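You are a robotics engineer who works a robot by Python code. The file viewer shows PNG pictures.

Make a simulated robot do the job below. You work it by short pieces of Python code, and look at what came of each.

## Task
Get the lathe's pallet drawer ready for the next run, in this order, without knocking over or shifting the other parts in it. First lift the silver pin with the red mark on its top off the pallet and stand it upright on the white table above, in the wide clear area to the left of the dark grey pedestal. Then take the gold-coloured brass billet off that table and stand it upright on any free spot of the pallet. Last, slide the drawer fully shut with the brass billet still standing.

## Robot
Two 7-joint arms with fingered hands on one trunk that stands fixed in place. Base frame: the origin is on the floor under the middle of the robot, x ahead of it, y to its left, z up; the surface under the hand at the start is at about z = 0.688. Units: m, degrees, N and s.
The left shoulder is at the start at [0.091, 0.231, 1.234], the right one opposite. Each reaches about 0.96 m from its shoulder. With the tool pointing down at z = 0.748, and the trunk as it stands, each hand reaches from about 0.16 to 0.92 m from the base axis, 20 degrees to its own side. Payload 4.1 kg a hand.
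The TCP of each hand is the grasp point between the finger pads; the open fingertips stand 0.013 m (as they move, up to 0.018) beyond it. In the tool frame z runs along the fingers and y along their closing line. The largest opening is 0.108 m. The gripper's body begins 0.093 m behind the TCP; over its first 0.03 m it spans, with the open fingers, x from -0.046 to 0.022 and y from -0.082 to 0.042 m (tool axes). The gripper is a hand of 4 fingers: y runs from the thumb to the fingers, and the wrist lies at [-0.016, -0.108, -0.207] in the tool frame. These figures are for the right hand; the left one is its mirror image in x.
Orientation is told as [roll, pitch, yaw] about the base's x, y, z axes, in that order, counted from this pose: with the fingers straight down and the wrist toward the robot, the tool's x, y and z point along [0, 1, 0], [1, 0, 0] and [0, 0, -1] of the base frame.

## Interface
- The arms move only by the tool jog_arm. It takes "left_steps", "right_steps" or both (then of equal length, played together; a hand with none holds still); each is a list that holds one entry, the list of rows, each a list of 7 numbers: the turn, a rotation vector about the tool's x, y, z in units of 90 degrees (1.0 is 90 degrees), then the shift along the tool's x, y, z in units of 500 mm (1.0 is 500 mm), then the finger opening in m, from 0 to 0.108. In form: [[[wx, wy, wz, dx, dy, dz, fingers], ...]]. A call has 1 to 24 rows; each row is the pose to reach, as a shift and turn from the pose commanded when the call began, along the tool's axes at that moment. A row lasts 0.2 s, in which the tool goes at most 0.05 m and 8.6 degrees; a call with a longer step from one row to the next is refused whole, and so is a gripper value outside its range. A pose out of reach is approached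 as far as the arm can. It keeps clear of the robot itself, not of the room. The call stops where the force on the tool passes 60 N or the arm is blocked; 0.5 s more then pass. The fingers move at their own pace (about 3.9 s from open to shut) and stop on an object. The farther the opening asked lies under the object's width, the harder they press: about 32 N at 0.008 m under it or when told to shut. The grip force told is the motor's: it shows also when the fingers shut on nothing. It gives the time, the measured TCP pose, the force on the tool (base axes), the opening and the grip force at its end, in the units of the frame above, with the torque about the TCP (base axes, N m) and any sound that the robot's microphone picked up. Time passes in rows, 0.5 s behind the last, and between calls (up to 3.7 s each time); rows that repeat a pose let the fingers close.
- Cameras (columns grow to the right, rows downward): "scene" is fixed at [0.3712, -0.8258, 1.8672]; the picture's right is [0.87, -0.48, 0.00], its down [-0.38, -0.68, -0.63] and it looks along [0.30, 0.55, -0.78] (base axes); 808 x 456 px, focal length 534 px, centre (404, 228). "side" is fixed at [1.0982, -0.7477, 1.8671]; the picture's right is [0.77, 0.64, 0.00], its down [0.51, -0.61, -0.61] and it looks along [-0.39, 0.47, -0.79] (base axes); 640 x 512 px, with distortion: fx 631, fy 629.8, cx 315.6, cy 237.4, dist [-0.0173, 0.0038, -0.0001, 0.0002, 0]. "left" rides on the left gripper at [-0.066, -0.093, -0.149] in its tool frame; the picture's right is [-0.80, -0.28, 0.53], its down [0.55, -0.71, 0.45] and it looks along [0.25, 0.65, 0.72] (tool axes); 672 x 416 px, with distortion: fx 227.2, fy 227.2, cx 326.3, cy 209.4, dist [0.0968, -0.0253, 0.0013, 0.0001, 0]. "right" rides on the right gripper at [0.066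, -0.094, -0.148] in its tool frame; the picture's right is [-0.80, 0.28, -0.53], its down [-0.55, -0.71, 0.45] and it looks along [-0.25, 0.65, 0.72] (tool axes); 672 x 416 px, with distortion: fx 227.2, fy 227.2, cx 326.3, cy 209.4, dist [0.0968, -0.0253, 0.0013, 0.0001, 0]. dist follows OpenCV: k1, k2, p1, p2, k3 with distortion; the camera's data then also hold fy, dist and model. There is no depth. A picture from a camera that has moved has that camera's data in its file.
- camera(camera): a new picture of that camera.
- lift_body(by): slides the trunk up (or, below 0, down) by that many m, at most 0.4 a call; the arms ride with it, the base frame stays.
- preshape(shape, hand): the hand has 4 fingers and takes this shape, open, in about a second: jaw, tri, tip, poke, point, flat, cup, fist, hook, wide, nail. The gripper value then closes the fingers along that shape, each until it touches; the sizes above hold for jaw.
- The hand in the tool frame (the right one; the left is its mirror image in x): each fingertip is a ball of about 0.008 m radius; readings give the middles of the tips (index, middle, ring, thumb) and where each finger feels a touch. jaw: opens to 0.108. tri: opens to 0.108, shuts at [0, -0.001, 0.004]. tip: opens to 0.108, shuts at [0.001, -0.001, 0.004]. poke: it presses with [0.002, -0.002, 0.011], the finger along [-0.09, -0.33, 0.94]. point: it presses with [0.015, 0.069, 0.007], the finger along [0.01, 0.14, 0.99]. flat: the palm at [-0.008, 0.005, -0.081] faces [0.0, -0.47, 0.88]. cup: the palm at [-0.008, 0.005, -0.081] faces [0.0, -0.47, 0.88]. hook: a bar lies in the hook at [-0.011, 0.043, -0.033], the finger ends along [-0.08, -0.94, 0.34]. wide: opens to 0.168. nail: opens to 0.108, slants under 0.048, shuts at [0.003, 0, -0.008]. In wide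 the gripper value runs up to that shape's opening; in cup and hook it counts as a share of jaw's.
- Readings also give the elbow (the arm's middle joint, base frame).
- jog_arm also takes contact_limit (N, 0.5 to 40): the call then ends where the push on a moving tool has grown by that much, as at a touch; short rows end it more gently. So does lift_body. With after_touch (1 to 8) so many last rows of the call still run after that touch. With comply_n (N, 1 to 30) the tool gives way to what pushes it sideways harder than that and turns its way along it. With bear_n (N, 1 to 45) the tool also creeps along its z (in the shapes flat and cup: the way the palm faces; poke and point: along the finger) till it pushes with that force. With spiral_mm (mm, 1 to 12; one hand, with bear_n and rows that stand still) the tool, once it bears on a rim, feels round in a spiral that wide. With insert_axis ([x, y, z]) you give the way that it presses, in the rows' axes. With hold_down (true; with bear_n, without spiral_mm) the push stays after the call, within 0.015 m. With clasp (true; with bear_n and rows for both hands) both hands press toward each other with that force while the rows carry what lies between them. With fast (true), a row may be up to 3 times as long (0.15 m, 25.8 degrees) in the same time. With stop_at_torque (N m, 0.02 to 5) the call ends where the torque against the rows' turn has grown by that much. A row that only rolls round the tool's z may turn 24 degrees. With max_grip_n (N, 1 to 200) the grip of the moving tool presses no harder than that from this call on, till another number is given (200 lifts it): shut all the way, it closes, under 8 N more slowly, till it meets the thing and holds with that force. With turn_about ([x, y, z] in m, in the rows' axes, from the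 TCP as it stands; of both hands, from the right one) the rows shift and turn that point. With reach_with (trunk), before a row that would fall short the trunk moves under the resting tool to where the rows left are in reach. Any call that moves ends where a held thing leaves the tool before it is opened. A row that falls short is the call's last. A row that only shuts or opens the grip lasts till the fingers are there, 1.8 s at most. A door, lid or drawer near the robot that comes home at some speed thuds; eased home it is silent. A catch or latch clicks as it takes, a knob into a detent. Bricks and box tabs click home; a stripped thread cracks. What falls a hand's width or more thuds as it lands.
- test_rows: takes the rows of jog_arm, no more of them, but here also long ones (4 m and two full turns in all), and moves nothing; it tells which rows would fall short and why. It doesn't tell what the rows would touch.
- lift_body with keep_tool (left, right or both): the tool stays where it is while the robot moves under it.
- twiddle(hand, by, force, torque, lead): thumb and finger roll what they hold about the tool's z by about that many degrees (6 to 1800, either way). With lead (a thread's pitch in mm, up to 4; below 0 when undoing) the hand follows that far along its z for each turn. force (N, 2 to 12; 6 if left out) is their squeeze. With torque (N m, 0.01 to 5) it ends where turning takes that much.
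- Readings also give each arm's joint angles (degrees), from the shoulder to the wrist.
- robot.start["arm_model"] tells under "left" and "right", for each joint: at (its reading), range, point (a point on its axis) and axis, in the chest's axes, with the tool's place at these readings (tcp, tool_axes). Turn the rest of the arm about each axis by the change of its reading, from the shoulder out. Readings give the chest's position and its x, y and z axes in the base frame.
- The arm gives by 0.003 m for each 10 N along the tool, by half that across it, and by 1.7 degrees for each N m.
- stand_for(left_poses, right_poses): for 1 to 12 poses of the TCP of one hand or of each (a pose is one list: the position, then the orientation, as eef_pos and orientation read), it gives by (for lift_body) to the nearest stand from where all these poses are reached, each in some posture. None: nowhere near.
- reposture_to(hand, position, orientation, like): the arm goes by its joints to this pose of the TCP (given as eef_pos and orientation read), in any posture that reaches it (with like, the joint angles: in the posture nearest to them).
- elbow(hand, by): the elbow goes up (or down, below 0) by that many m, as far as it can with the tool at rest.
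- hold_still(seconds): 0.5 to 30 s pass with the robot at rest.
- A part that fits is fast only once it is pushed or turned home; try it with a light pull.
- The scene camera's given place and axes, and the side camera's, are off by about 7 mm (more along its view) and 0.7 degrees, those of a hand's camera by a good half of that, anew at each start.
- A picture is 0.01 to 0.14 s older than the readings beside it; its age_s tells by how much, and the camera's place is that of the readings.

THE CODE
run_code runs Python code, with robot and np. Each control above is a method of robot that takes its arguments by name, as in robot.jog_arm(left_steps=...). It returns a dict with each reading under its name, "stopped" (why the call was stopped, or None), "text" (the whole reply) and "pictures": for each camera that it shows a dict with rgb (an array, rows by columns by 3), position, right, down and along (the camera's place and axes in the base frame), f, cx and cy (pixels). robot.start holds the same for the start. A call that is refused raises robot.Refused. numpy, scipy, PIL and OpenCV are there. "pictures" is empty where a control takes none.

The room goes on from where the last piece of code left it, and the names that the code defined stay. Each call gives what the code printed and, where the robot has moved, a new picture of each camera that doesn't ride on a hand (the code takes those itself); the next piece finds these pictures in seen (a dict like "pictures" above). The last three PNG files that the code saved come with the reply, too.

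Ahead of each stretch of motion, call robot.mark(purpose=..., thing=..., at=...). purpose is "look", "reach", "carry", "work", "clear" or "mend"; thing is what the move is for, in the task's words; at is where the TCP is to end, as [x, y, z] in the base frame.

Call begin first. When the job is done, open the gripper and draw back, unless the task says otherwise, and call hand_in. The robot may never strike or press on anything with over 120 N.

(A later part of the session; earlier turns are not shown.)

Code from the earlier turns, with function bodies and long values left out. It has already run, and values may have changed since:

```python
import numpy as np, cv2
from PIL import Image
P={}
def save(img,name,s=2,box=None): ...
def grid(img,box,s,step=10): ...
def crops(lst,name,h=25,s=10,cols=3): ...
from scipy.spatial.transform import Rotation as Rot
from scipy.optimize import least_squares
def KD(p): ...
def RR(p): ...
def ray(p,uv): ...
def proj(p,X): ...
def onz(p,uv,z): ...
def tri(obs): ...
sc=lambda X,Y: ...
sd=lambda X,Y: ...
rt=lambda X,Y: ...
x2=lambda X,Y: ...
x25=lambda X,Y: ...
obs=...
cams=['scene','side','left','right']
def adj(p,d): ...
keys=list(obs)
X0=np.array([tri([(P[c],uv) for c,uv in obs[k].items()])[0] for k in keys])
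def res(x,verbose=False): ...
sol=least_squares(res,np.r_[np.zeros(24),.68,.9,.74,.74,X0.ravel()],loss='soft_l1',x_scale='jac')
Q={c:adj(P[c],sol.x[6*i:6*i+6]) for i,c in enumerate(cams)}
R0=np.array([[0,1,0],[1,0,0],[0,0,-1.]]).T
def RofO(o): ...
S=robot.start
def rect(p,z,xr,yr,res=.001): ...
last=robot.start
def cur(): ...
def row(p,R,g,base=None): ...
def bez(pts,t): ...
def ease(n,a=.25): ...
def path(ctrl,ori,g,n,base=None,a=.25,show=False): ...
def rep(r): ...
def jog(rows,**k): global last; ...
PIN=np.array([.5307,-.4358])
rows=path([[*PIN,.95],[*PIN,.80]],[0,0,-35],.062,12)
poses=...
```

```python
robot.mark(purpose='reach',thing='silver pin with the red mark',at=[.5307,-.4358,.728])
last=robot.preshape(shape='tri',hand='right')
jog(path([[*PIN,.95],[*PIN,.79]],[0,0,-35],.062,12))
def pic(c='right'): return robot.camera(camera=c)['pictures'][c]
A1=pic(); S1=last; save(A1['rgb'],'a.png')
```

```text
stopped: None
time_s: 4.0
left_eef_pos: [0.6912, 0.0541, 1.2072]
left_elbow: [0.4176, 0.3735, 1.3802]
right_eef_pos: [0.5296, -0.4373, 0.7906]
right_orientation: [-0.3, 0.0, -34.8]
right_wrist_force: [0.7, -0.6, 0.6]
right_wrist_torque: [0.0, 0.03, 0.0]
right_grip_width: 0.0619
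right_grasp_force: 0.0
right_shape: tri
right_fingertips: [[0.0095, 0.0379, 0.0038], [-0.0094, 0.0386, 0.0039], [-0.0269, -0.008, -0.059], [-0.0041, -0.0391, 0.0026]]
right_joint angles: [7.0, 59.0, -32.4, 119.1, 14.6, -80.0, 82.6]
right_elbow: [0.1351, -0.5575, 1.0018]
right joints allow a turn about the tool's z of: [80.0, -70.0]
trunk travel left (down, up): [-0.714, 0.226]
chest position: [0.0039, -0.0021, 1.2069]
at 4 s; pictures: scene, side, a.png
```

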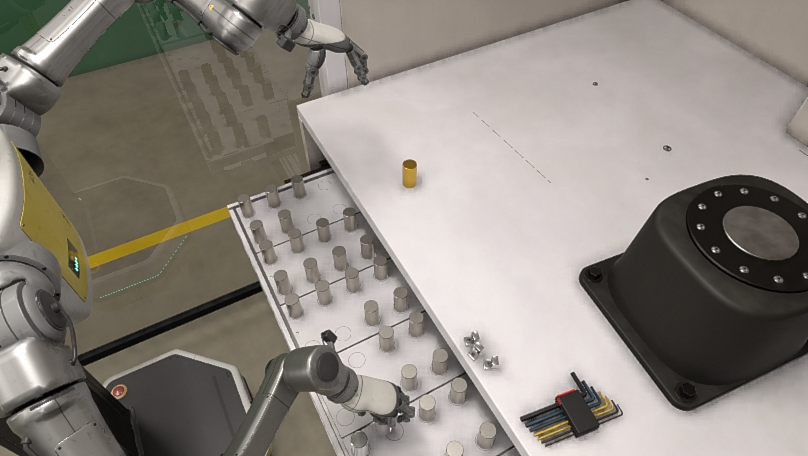

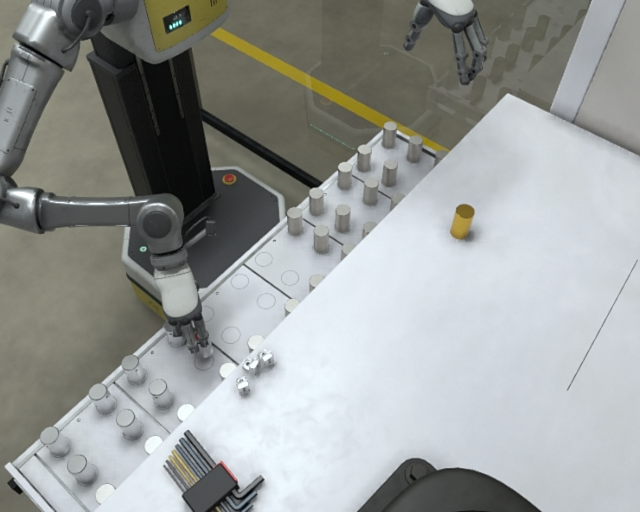

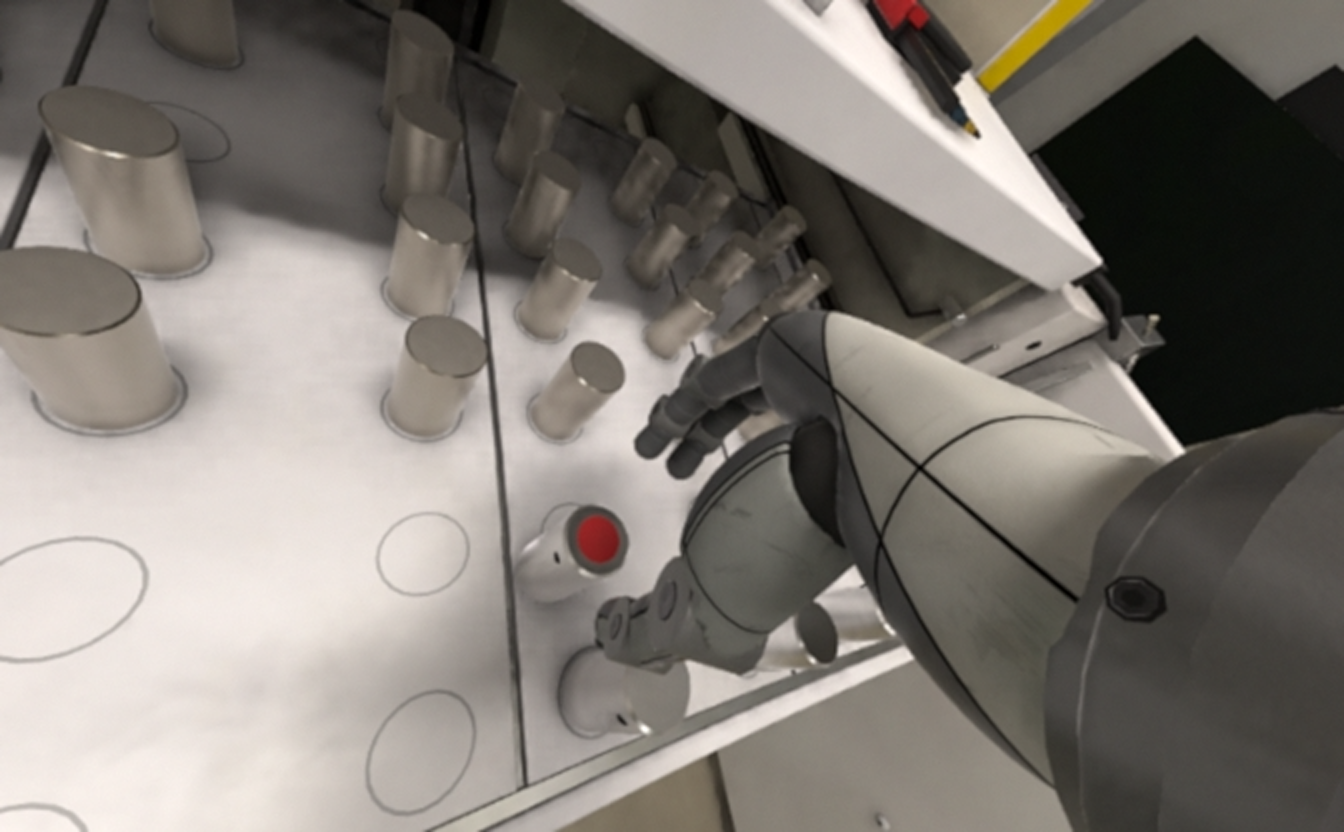

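```python
Image.fromarray(grid(A1['rgb'],(240,200,380,380),8,10)).save('a.png')
im=A1['rgb'].astype(float);m=(im[...,0]>1.8*im[...,1])&(im[...,0]>80);m[:200]=0
yy,xx=np.nonzero(m);print(xx.mean(),yy.mean())
obs['pin']['r1']=(xx.mean(),yy.mean())
obs['c1']['r1']=x2(423,554);obs['c2']['r1']=x2(421.5,750.5);obs['b9']['r1']=x2(446,346);obs['b10']['r1']=x2(597,367);obs['b1']['r1']=x2(63,291)
del obs['b1']['r1']
views={'r1':A1}
def hand(p,d):
    # same mounting error as the first right picture
    M=RR(p).T@RR(P['right']); return adj(p,np.r_[M@d[:3],M@d[3:]])
def res(x,verbose=False):
    Q={c:adj(P[c],x[6*i:6*i+6]) for i,c in enumerate(cams)}
    for k,v in views.items(): Q[k]=hand(v,x[18:24])
    zs=x[24:28];X=x[28:].reshape(-1,3);r=[]
    for i,c in enumerate(cams):
        s=1 if i<2 else .55
        r+=list(x[6*i:6*i+3]/(.005*s))+list(x[6*i+3:6*i+6]/(np.radians(.5)*s))
    for k,Xk in zip(keys,X):
        e=[proj(Q[c],Xk)-uv for c,uv in obs[k].items()]
        if verbose and (k in('pin','bil','c1','c2','c3','c4','c5','c6','b9','b10','n1')): print(k,Xk,np.round(e,1).tolist())
        r+=list(np.ravel(e)/.4)
        if k[0]=='c': r.append((Xk[2]-zs[0])/.0005)
        if k[0]=='t': r.append((Xk[2]-zs[1])/.001)
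        if k[0]=='n': r.append((Xk[2]-zs[2])/.001)
        if k[0]=='b' and k!='bil': r.append((Xk[2]-zs[3])/.001)
    return np.array(r)
sol=least_squares(res,sol.x,loss='soft_l1',x_scale='jac')
res(sol.x,True);print(sol.x[:24].reshape(4,6),sol.x[24:28])
Q={c:adj(P[c],sol.x[6*i:6*i+6]) for i,c in enumerate(cams)}
H=lambda p:hand(p,sol.x[18:24])
p,R=cur();T=p+np.array(last['right_fingertips'])@R.T;print(proj(H(A1),T),proj(A1,T))
```

```text
298.64646464646466 269.270202020202
pin [ 0.533  -0.4314  0.75  ] [[0.1, -0.1], [-0.2, -0.1], [0.2, 0.1], [-0.1, -0.0]]
bil [ 0.8351 -0.0007  0.9722] [[0.2, 0.4], [-0.1, 0.0], [-0.1, 0.0], [-0.0, -0.2]]
c1 [ 0.5499 -0.3699  0.6857] [[-0.3, -0.0], [0.1, -0.1], [0.1, -0.2], [0.1, 0.0]]
c2 [ 0.4701 -0.3698  0.6857] [[-0.3, -0.1], [0.0, -0.0], [-0.1, -0.1], [0.1, -0.1]]
c3 [ 0.5504 -0.2601  0.6858] [[0.1, -0.1], [-0.1, -0.1], [0.1, 0.0]]
c4 [ 0.4704 -0.2603  0.6858] [[0.1, 0.1], [0.1, -0.2], [0.0, 0.0]]
c5 [ 0.5504 -0.1817  0.686 ] [[-0.1, 0.1], [0.3, 0.0], [-0.2, 0.3]]
c6 [ 0.4705 -0.1811  0.6858] [[0.0, -0.1], [0.1, 0.0]]
n1 [ 0.4704 -0.4486  0.7476] [[0.1, 0.1], [-0.0, -0.1], [-0.1, -0.0]]
b9 [ 0.6296 -0.37    0.752 ] [[0.0, 0.0], [0.1, 0.1], [-0.1, 0.0]]
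b10 [ 0.6297 -0.4488  0.7514] [[-0.3, 0.0], [0.1, -0.3], [0.1, -0.0]]
[[ 0.0047  0.0159 -0.0127  0.0129 -0.0085  0.0047]
 [ 0.0012 -0.0013  0.0025 -0.0028 -0.001   0.0025]
 [ 0.0004  0.0037 -0.0017  0.0021  0.0024 -0.0028]
 [ 0.003   0.0004  0.0034  0.0053  0.0057  0.0019]] [0.6858 0.9066 0.7477 0.7519]
[[328.877  221.1318]
 [344.8457 231.2747]
 [408.0065 265.3321]
 [314.769  311.2089]] [[329.6454 217.4442]
 [345.5825 227.7087]
 [410.0549 259.7609]
 [316.1909 306.5407]]
at 4 s; pictures: a.png
```

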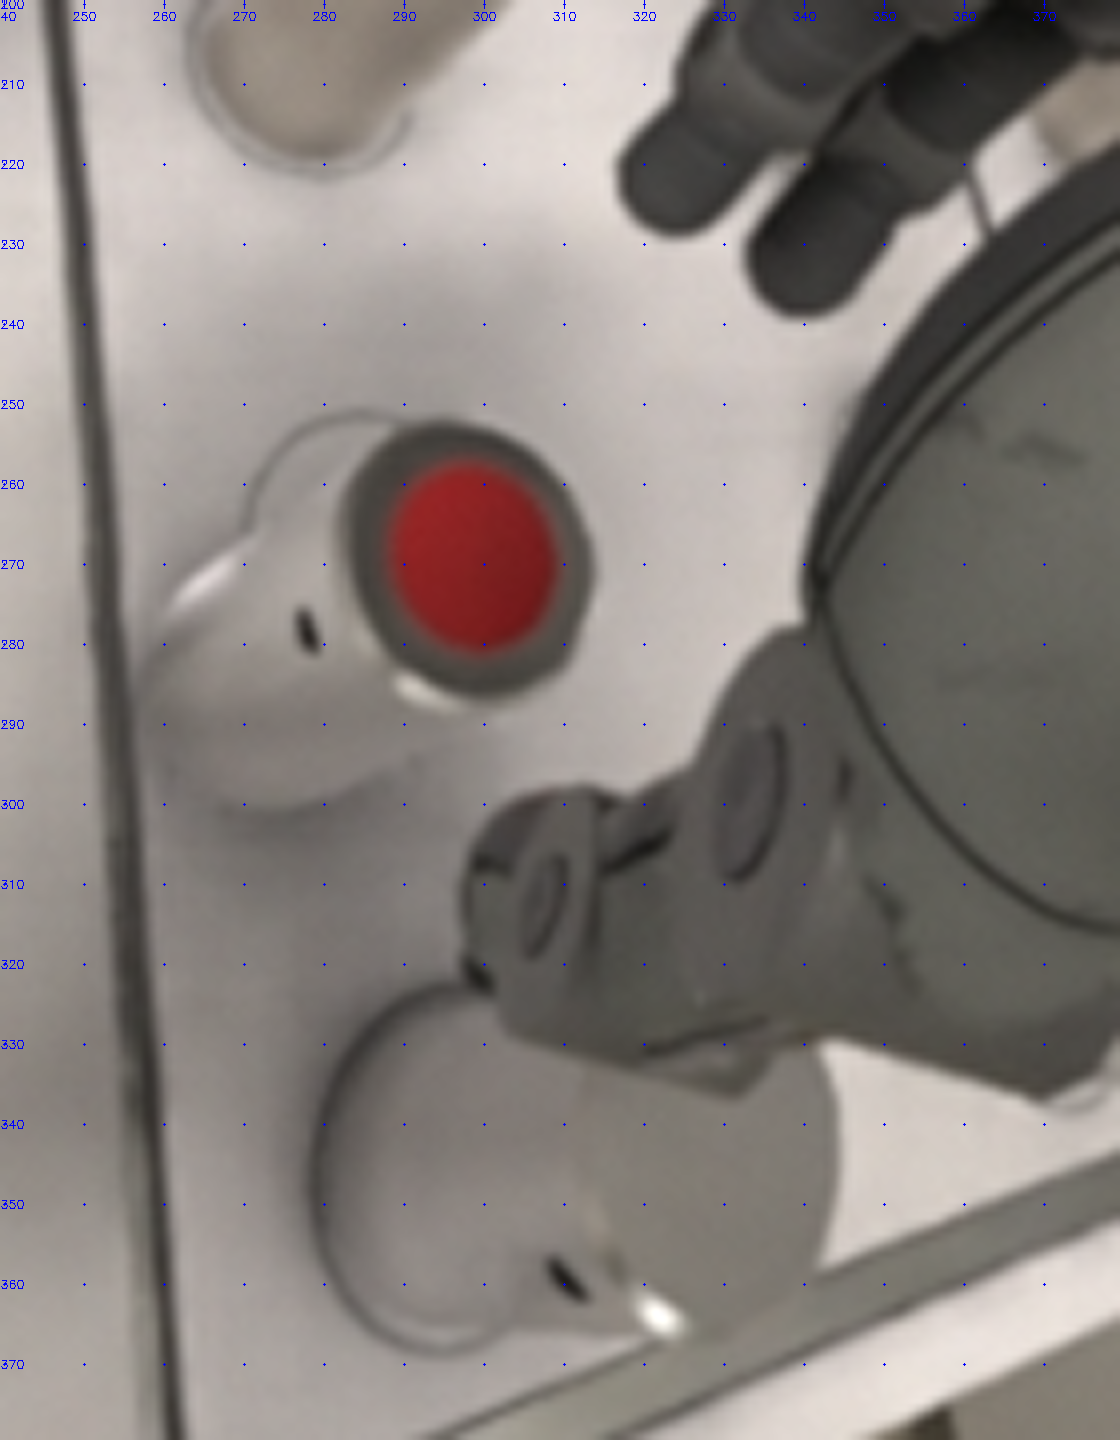

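```python
res0=res
T1=T.copy()
def res2(x,verbose=False):
    r=res0(x,verbose)
    e=proj(hand(A1,x[18:24]),T1[:2]+[0,0,-.001])-np.array([(324.3,221.3),(340.2,231.6)])
    if verbose: print(e)
    return np.r_[r,e.ravel()/1.0,(x[24]-.688)/.002]
sol=least_squares(res2,sol.x,x_scale='jac')
res2(sol.x,True);print(sol.x[:24].reshape(4,6),sol.x[24:28])
Q={c:adj(P[c],sol.x[6*i:6*i+6]) for i,c in enumerate(cams)}
XX=dict(zip(keys,sol.x[28:].reshape(-1,3)))
def circ(c,r,z): a=np.linspace(0,2*np.pi,60);return np.c_[c[0]+r*np.cos(a),c[1]+r*np.sin(a),np.full(60,z)]
def over(p,curves,box,s,step=20):
    im=grid(p['rgb'],box,s,step)
    for C in curves:
        for u in np.atleast_2d(proj(p,C)): cv2.circle(im,(int((u[0]-box[0]+.5)*s),int((u[1]-box[1]+.5)*s)),1,(0,255,0),-1)
    return im
Image.fromarray(over(H(A1),[circ(XX['pin'],.0165,.75),circ(XX['pin'],.0165,.688),T1],(240,200,380,380),7)).save('a.png')
Image.fromarray(np.hstack([grid(A1['rgb'],(360,270,470,380),7,20),grid(P['side']['rgb'],(110,310,220,420),7,20)])).save('b.png')
```

```text
pin [ 0.532  -0.4335  0.7522] [[0.1, -0.0], [-0.2, -0.2], [0.2, 0.2], [-0.2, -0.1]]
bil [ 0.8346 -0.0024  0.9738] [[0.2, 0.4], [-0.1, -0.0], [-0.2, -0.0], [-0.1, -0.1]]
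c1 [ 0.5487 -0.3718  0.6878] [[-0.3, -0.1], [0.1, -0.1], [0.1, -0.2], [0.1, -0.0]]
c2 [ 0.4687 -0.3717  0.6878] [[-0.4, -0.1], [-0.0, -0.1], [-0.3, 0.0], [0.1, -0.2]]
c3 [ 0.5492 -0.262   0.6878] [[0.1, -0.1], [-0.1, -0.2], [0.1, 0.0]]
c4 [ 0.4692 -0.2622  0.6879] [[0.1, 0.1], [0.1, -0.2], [0.0, 0.0]]
c5 [ 0.5493 -0.1835  0.688 ] [[-0.1, 0.0], [0.3, 0.0], [-0.2, 0.3]]
c6 [ 0.4692 -0.1829  0.6879] [[0.0, -0.1], [0.1, 0.0]]
n1 [ 0.4694 -0.4507  0.75  ] [[0.2, 0.1], [-0.0, -0.1], [-0.1, -0.0]]
b9 [ 0.6287 -0.3719  0.754 ] [[0.1, -0.0], [0.1, 0.1], [-0.1, 0.0]]
b10 [ 0.6287 -0.4508  0.7533] [[-0.3, 0.1], [0.1, -0.3], [0.1, -0.0]]
[[ 0.6228  0.2083]
 [ 0.642  -0.0456]]
[[ 0.0062  0.013  -0.0099  0.0134 -0.0064  0.0053]
 [ 0.0027 -0.0035  0.0041 -0.0028  0.001   0.0025]
 [ 0.0003  0.0019  0.0005  0.0022  0.0041 -0.0027]
 [ 0.0036 -0.002   0.0063  0.0058  0.0084  0.0025]] [0.6879 0.9074 0.75   0.7538]
at 4 s; pictures: a.png, b.png
```

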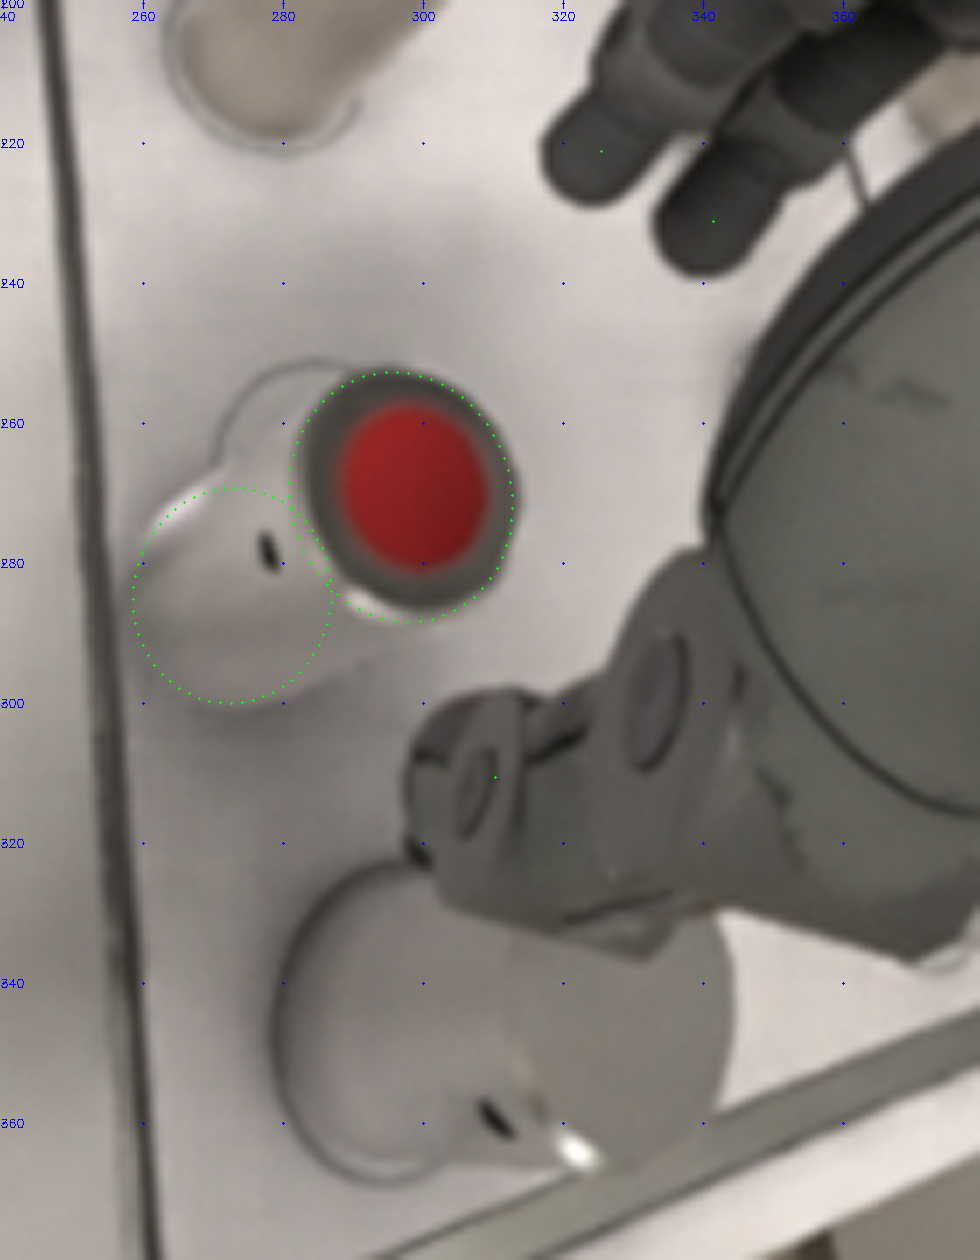

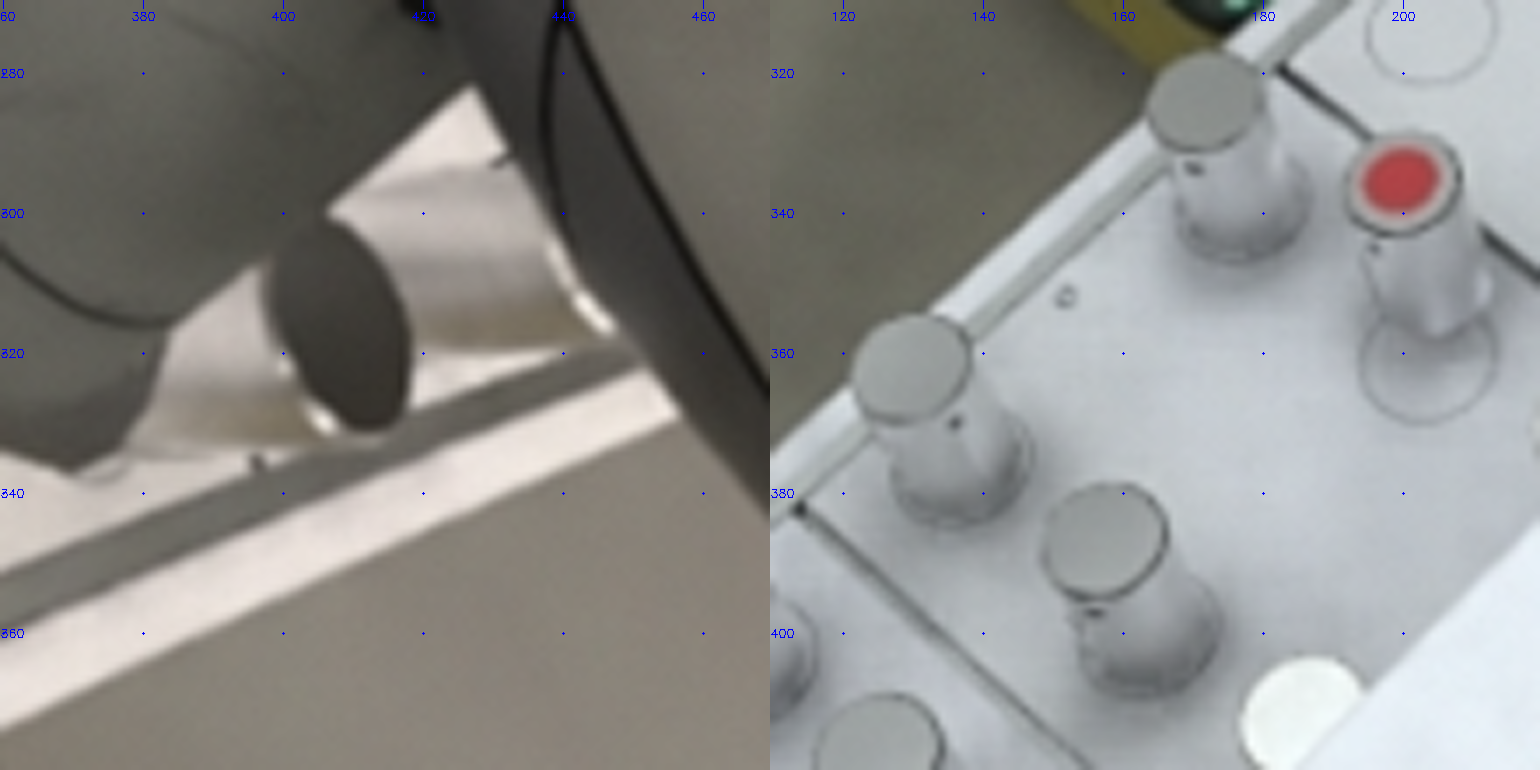

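```python
G=[.5325,-.433,.733]
rows=path([[.5325,-.433,.77],G],[0,0,-35],.056,4)
rows+= [rows[-1][:6]+[.0]]*2
jog(rows)
A2=pic(); save(A2['rgb'],'a.png')
```

```text
stopped: None
time_s: 8.0
left_eef_pos: [0.6915, 0.0539, 1.2069]
left_mean force: [0.0, 0.06, 0.11]
left_elbow: [0.4176, 0.3735, 1.3802]
right_eef_pos: [0.5332, -0.4323, 0.7319]
right_orientation: [0.2, -0.2, -35.3]
right_wrist_force: [0.0, -0.2, -3.2]
right_mean force: [-0.42, 0.52, -0.55]
right_wrist_torque: [0.01, 0.04, 0.01]
right_grip_width: 0.0237
right_grasp_force: 32.0
right_shape: tri
right_fingertips: [[0.0115, 0.0178, 0.0037], [-0.0096, 0.0217, 0.0035], [-0.0263, -0.0039, -0.0707], [-0.001, -0.0213, 0.0032]]
right_touch: [[0.008, 0.0141, 0.0042], [-0.0083, 0.0176, 0.0043], -, [-0.0012, -0.0159, 0.0032]]
right_joint angles: [6.3, 54.4, -36.0, 111.5, 8.7, -74.2, 84.1]
right_elbow: [0.1331, -0.5399, 0.9753]
right joints allow a turn about the tool's z of: [60.0, -70.0]
trunk travel left (down, up): [-0.714, 0.226]
chest position: [0.0048, -0.0011, 1.2063]
at 8 s; pictures: scene, side, a.png
```

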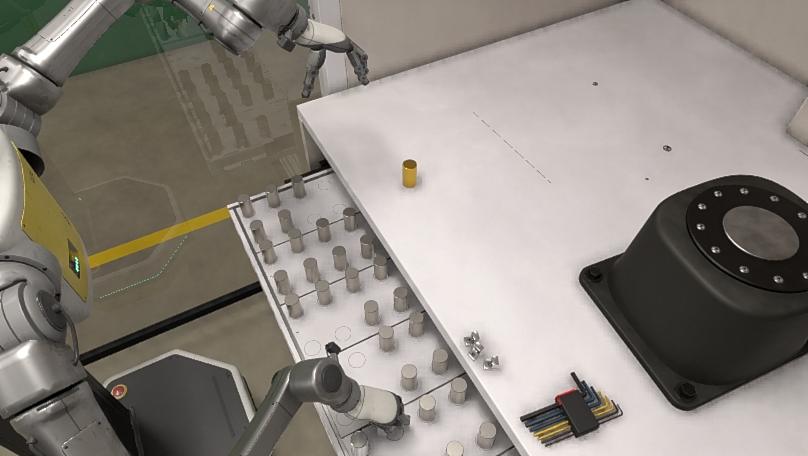

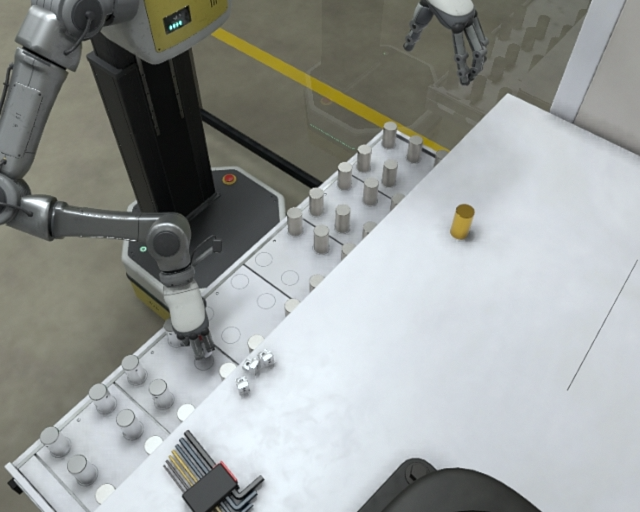

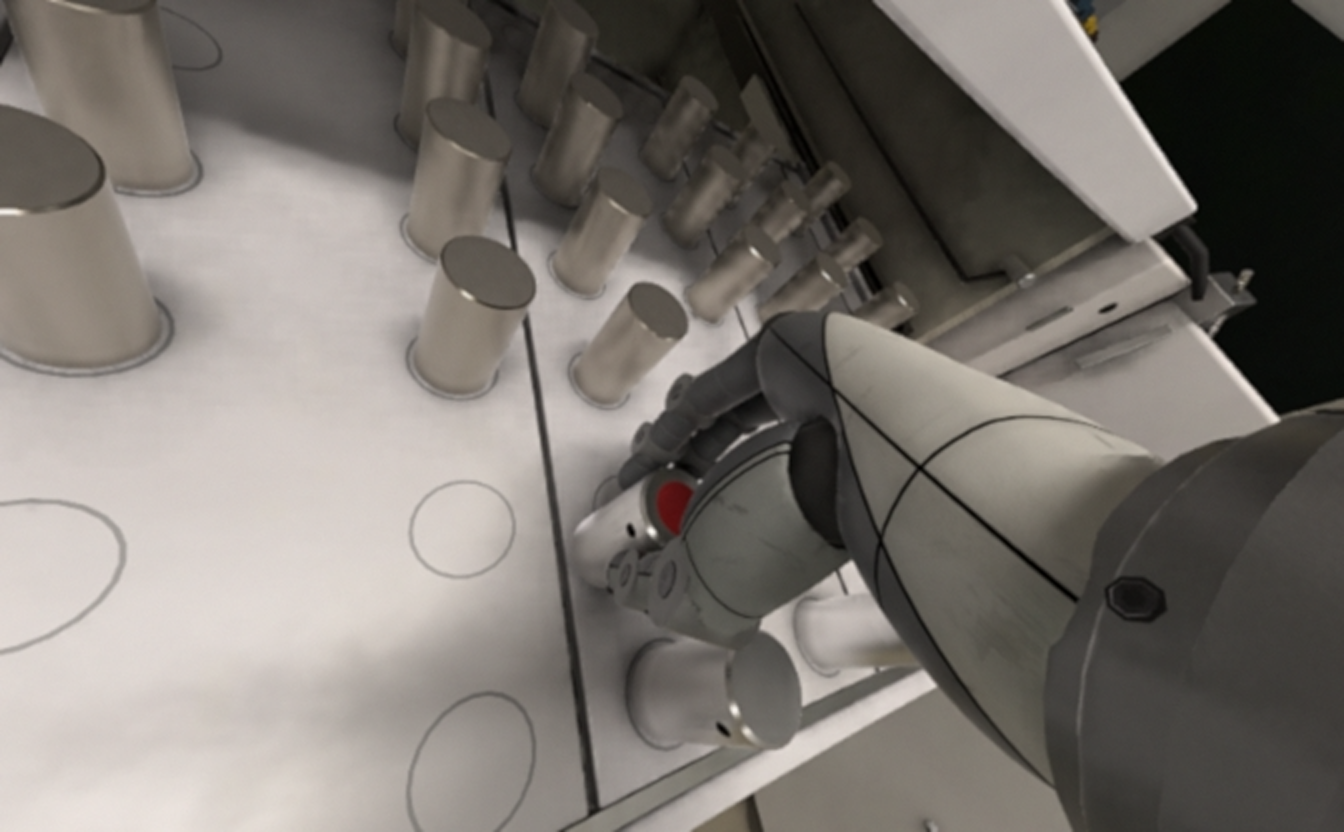

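```python
PL=[.855,-.16]
rows=path([[.533,-.432,.93],[.51,-.42,1.08],[.78,-.2,1.06],[*PL,1.03],[*PL,.964]],[0,0,10],0.,20,show=True)
print(robot.test_rows(right_steps=[rows])['text'])
for yaw in(35,45):
    poses=[[.55,-.40,1.0,0,0,-25],[*PL,1.0,0,0,10],[*PL,.948,0,0,10],[*PL,1.0,0,0,10],[.835,-.002,1.0,0,0,yaw],[.835,-.002,.955,0,0,yaw],[.835,-.002,1.0,0,0,yaw],[.55,-.15,1.0,0,0,10],[.469,-.183,.73,0,0,0]]
    print(robot.test_rows(right_steps=[[row(p[:3],RofO(p[3:]),0) for p in poses]])['text'])
```

```text
[ 0.5332 -0.4323  0.7363]
[ 0.5331 -0.4322  0.7495]
[ 0.533  -0.4319  0.7716]
[ 0.533  -0.4308  0.8025]
[ 0.5345 -0.4276  0.842 ]
[ 0.5394 -0.4205  0.8852]
[ 0.5501 -0.4082  0.9262]
[ 0.5678 -0.39    0.9621]
[ 0.5922 -0.3669  0.9906]
[ 0.6212 -0.3409  1.0112]
[ 0.6529 -0.3136  1.0249]
[ 0.6863 -0.2858  1.0329]
[ 0.7205 -0.2582  1.036 ]
[ 0.7553 -0.2311  1.0345]
[ 0.7901 -0.2048  1.0279]
[ 0.8207 -0.1827  1.0159]
[ 0.8421 -0.1681  0.9994]
[ 0.8525 -0.1615  0.9813]
[ 0.8549 -0.1601  0.9684]
[ 0.855 -0.16   0.964]
every row is in reach
right fingertips at the last pose, as now bent (base frame): [[0.871, -0.146, 0.961], [0.878, -0.165, 0.961], [0.856, -0.187, 1.036], [0.835, -0.164, 0.962]]
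every row is in reach
right fingertips at the last pose, as now bent (base frame): [[0.487, -0.172, 0.727], [0.491, -0.192, 0.727], [0.465, -0.21, 0.802], [0.448, -0.184, 0.728]]
every row is in reach
right fingertips at the last pose, as now bent (base frame): [[0.487, -0.172, 0.727], [0.491, -0.192, 0.727], [0.465, -0.21, 0.802], [0.448, -0.184, 0.728]]
at 8 s; pictures: scene, side
```

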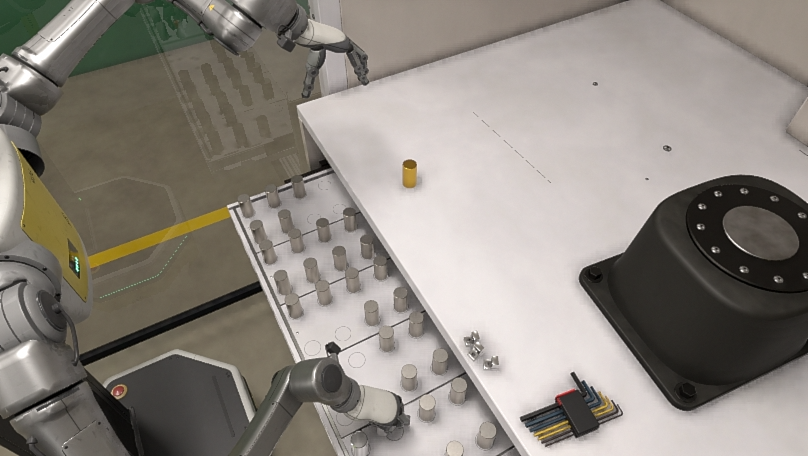

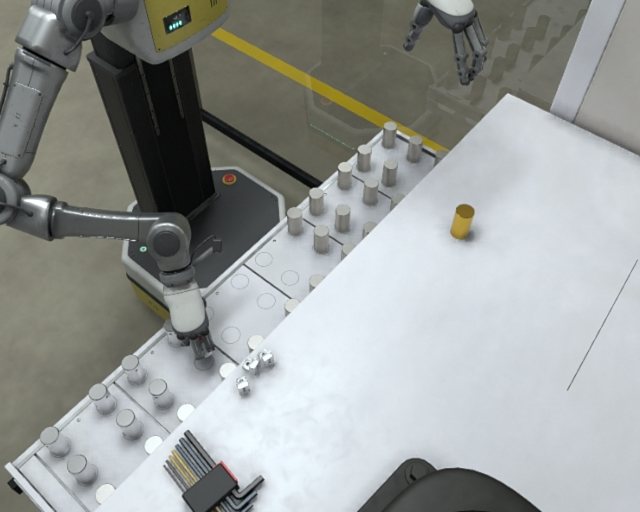

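```python
robot.mark(purpose='carry',thing='silver pin with the red mark',at=[*PL,.952])
jog(rows)
A3=pic(); save(A3['rgb'],'a.png')
```

```text
stopped: None
time_s: 13.2
left_eef_pos: [0.6914, 0.0538, 1.2068]
left_elbow: [0.4183, 0.3721, 1.3809]
right_eef_pos: [0.8544, -0.1593, 0.9645]
right_orientation: [0.0, 0.2, 9.9]
right_wrist_force: [-0.3, -0.1, -3.7]
right_wrist_torque: [0.02, 0.01, -0.02]
right_grip_width: 0.023
right_grasp_force: 32.2
right_shape: tri
right_fingertips: [[0.0098, 0.0185, 0.0043], [-0.0103, 0.0216, 0.0037], [-0.0263, -0.0039, -0.0707], [-0.001, -0.0213, 0.0032]]
right_touch: [[0.0065, 0.0141, 0.0046], [-0.0078, 0.0188, 0.004], -, [-0.0022, -0.0161, 0.0023]]
right_joint angles: [66.1, 31.4, -48.1, 68.2, 46.4, -68.0, 34.2]
right_elbow: [0.4431, -0.3421, 1.1151]
right joints allow a turn about the tool's z of: [70.0, -50.0]
trunk travel left (down, up): [-0.714, 0.226]
chest position: [0.0079, -0.0008, 1.2062]
at 13 s; pictures: scene, side, a.png
```

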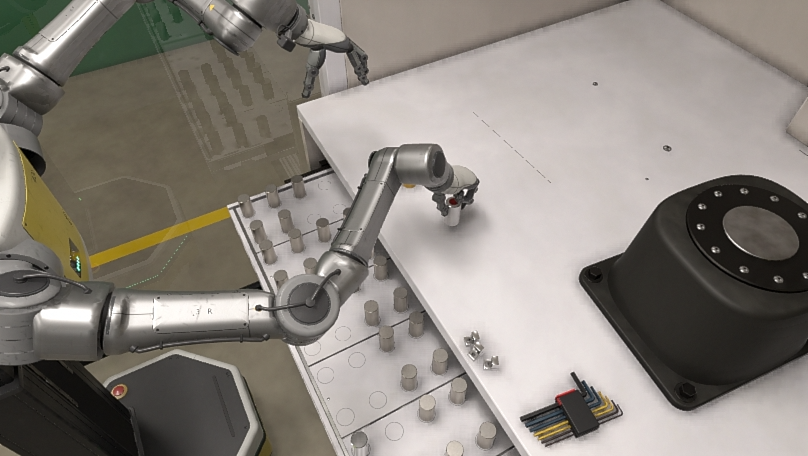

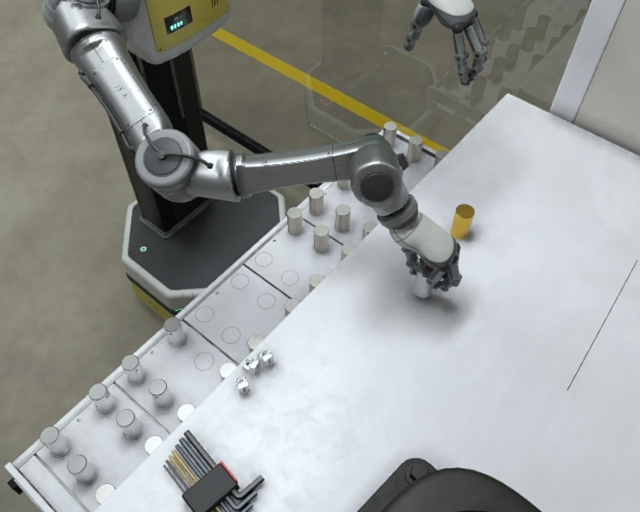

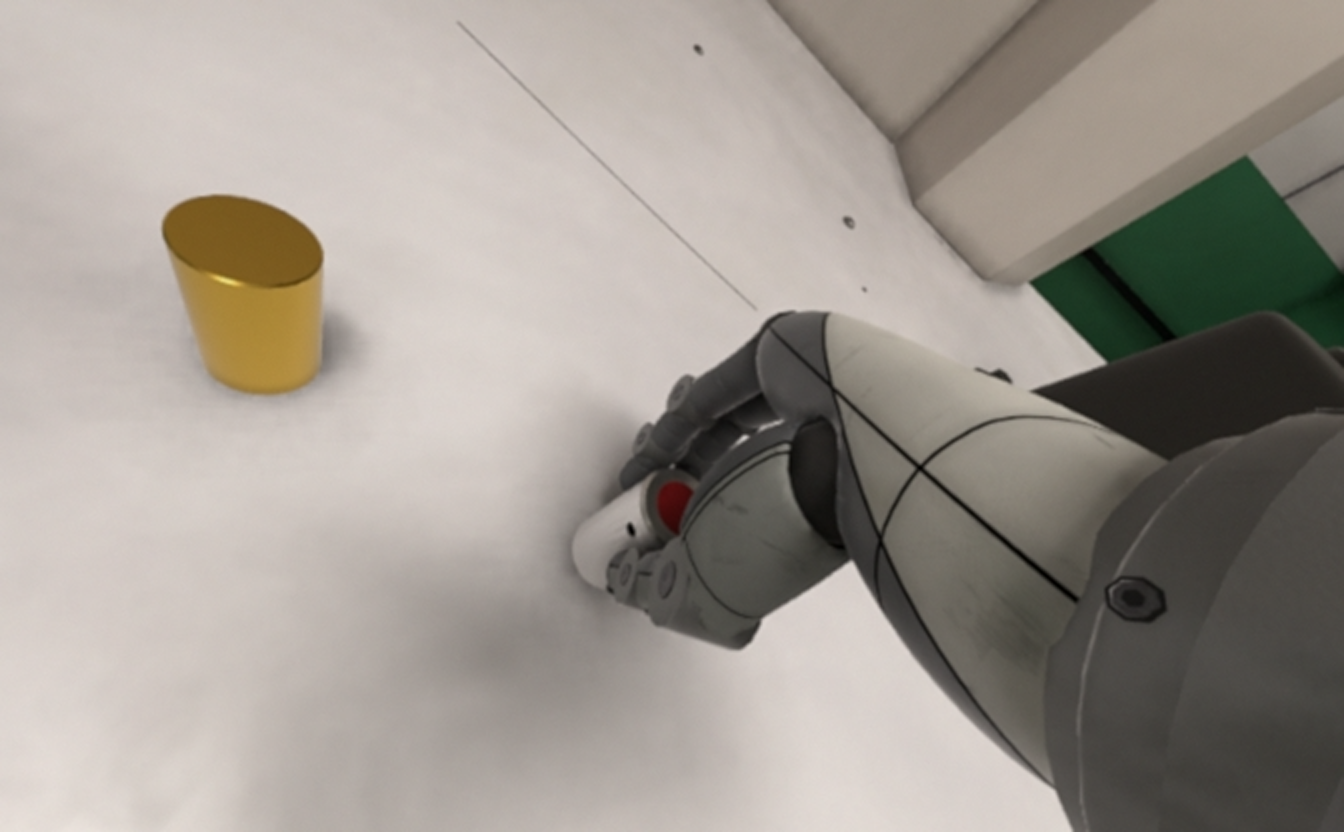

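```python
R=RofO([0,0,10])
rows=[row([*PL,z],R,0.) for z in [.960,.956,.954,.952,.950,.948,.946,.944]]
jog(rows,contact_limit=3.5)
A4=pic()
print(onz(H(A3),x2(243,240.5),.9738))
Image.fromarray(np.hstack([over(H(A3),[circ(XX['bil'],.017,.9738),circ(XX['bil'],.017,.9075)],(60,80,200,220),6),grid(A4['rgb'],(250,200,390,340),6,20)])).save('a.png')
```

```text
stopped: stopped in row 7 (right hand): the force on the tool changed by as much as was asked; the commanded pose now lies on the row's line, as far along as the tool got
time_s: 15.1
left_eef_pos: [0.6914, 0.054, 1.2067]
left_elbow: [0.4183, 0.3721, 1.3809]
right_eef_pos: [0.8552, -0.1617, 0.955]
right_orientation: [0.0, 0.2, 9.9]
right_wrist_force: [-0.1, -0.3, -3.6]
right_wrist_torque: [0.02, -0.03, -0.01]
right_grip_width: 0.0233
right_grasp_force: 32.5
right_shape: tri
right_fingertips: [[0.0098, 0.0185, 0.0043], [-0.0103, 0.0216, 0.0037], [-0.0263, -0.0039, -0.0707], [-0.001, -0.0213, 0.0032]]
right_touch: [[0.0065, 0.0142, 0.0043], [-0.0087, 0.0182, 0.0047], -, [-0.0022, -0.0155, 0.0026]]
right_joint angles: [65.5, 30.9, -48.3, 67.3, 45.9, -66.9, 33.9]
right_elbow: [0.4412, -0.3404, 1.107]
right joints allow a turn about the tool's z of: [70.0, -50.0]
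trunk travel left (down, up): [-0.713, 0.227]
chest position: [0.0077, -0.0007, 1.2062]
stopped in row 7 (right hand): the force on the tool changed by as much as was asked; the commanded pose now lies on the row's line, as far along as the tool got
[ 0.8365 -0.0014  0.9738]
at 15 s; pictures: scene, side, a.png
```

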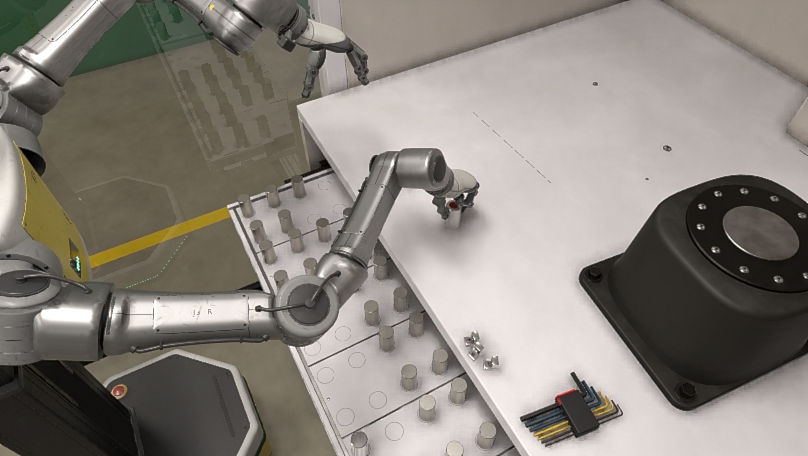

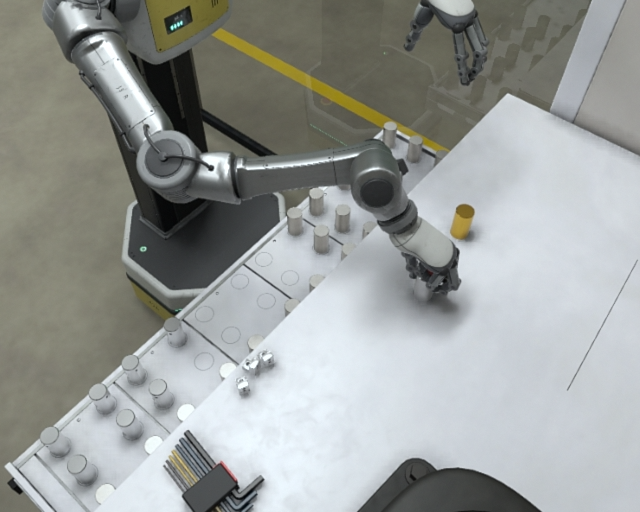

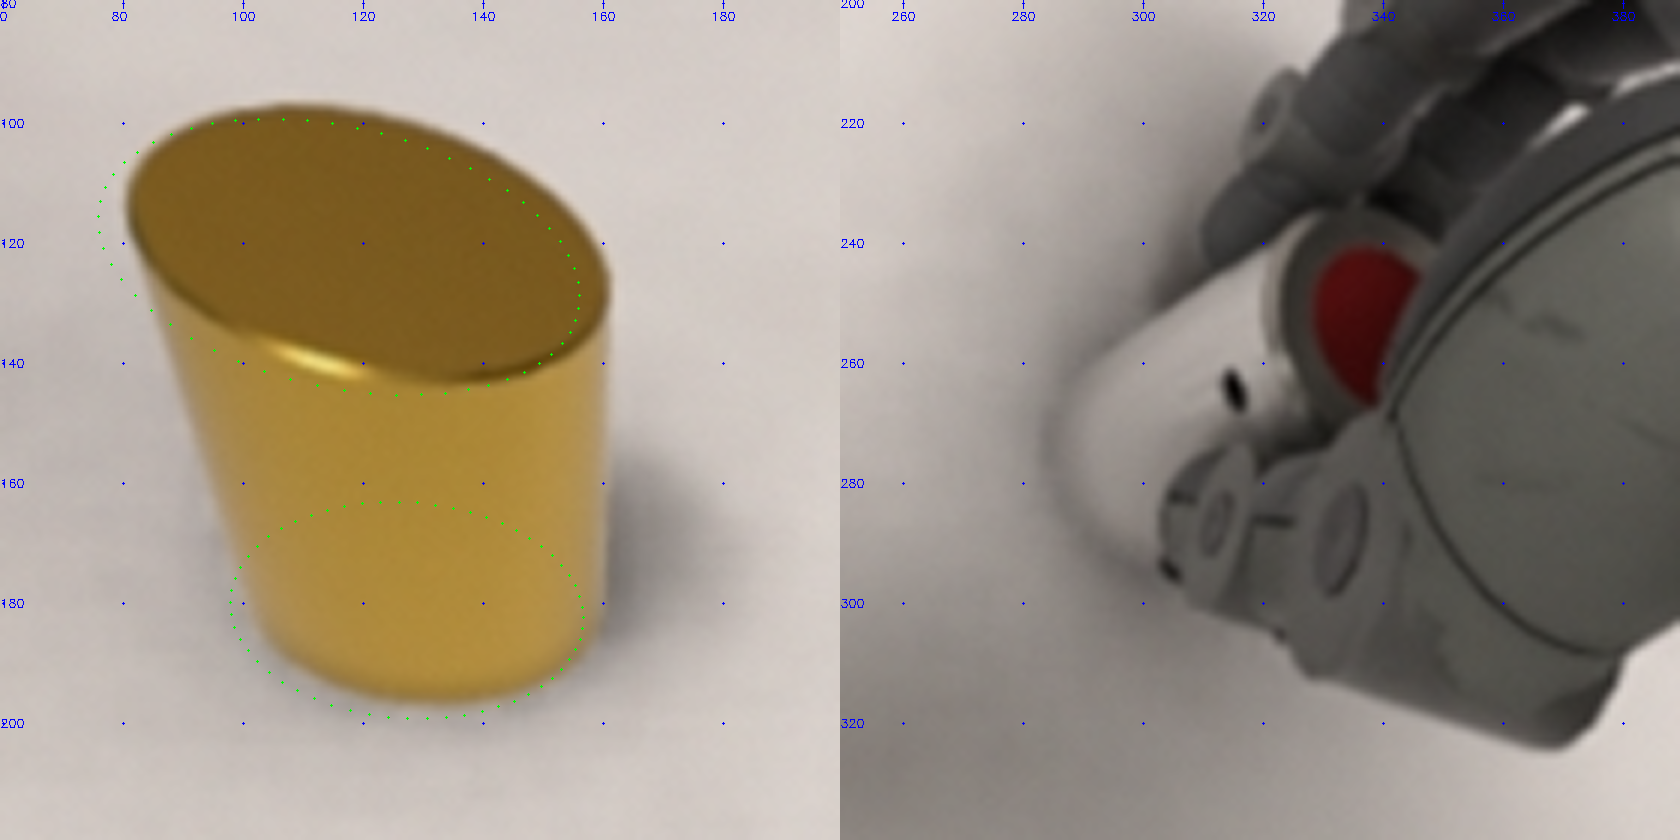

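```python
jog([[0,0,0,0,0,.0025/.5,0.],[0,0,0,0,0,.0025/.5,.058]])
A5=pic(); save(A5['rgb'],'a.png')
```

```text
stopped: None
time_s: 17.0
left_eef_pos: [0.6911, 0.0541, 1.207]
left_elbow: [0.4183, 0.3721, 1.3809]
right_eef_pos: [0.8555, -0.1595, 0.9527]
right_orientation: [-0.1, 0.2, 9.9]
right_wrist_force: [1.4, 0.1, 0.0]
right_wrist_torque: [0.0, -0.01, 0.01]
right_grip_width: 0.0578
right_grasp_force: 0.1
right_shape: tri
right_fingertips: [[0.0101, 0.037, 0.004], [-0.0081, 0.0366, 0.0043], [-0.0266, -0.0083, -0.0598], [-0.0036, -0.0369, 0.0028]]
right_joint angles: [65.3, 30.8, -48.3, 67.3, 45.7, -66.7, 33.9]
right_elbow: [0.4424, -0.34, 1.1047]
right joints allow a turn about the tool's z of: [70.0, -50.0]
trunk travel left (down, up): [-0.713, 0.227]
chest position: [0.006, -0.0004, 1.2056]
at 17 s; pictures: scene, side, a.png
```

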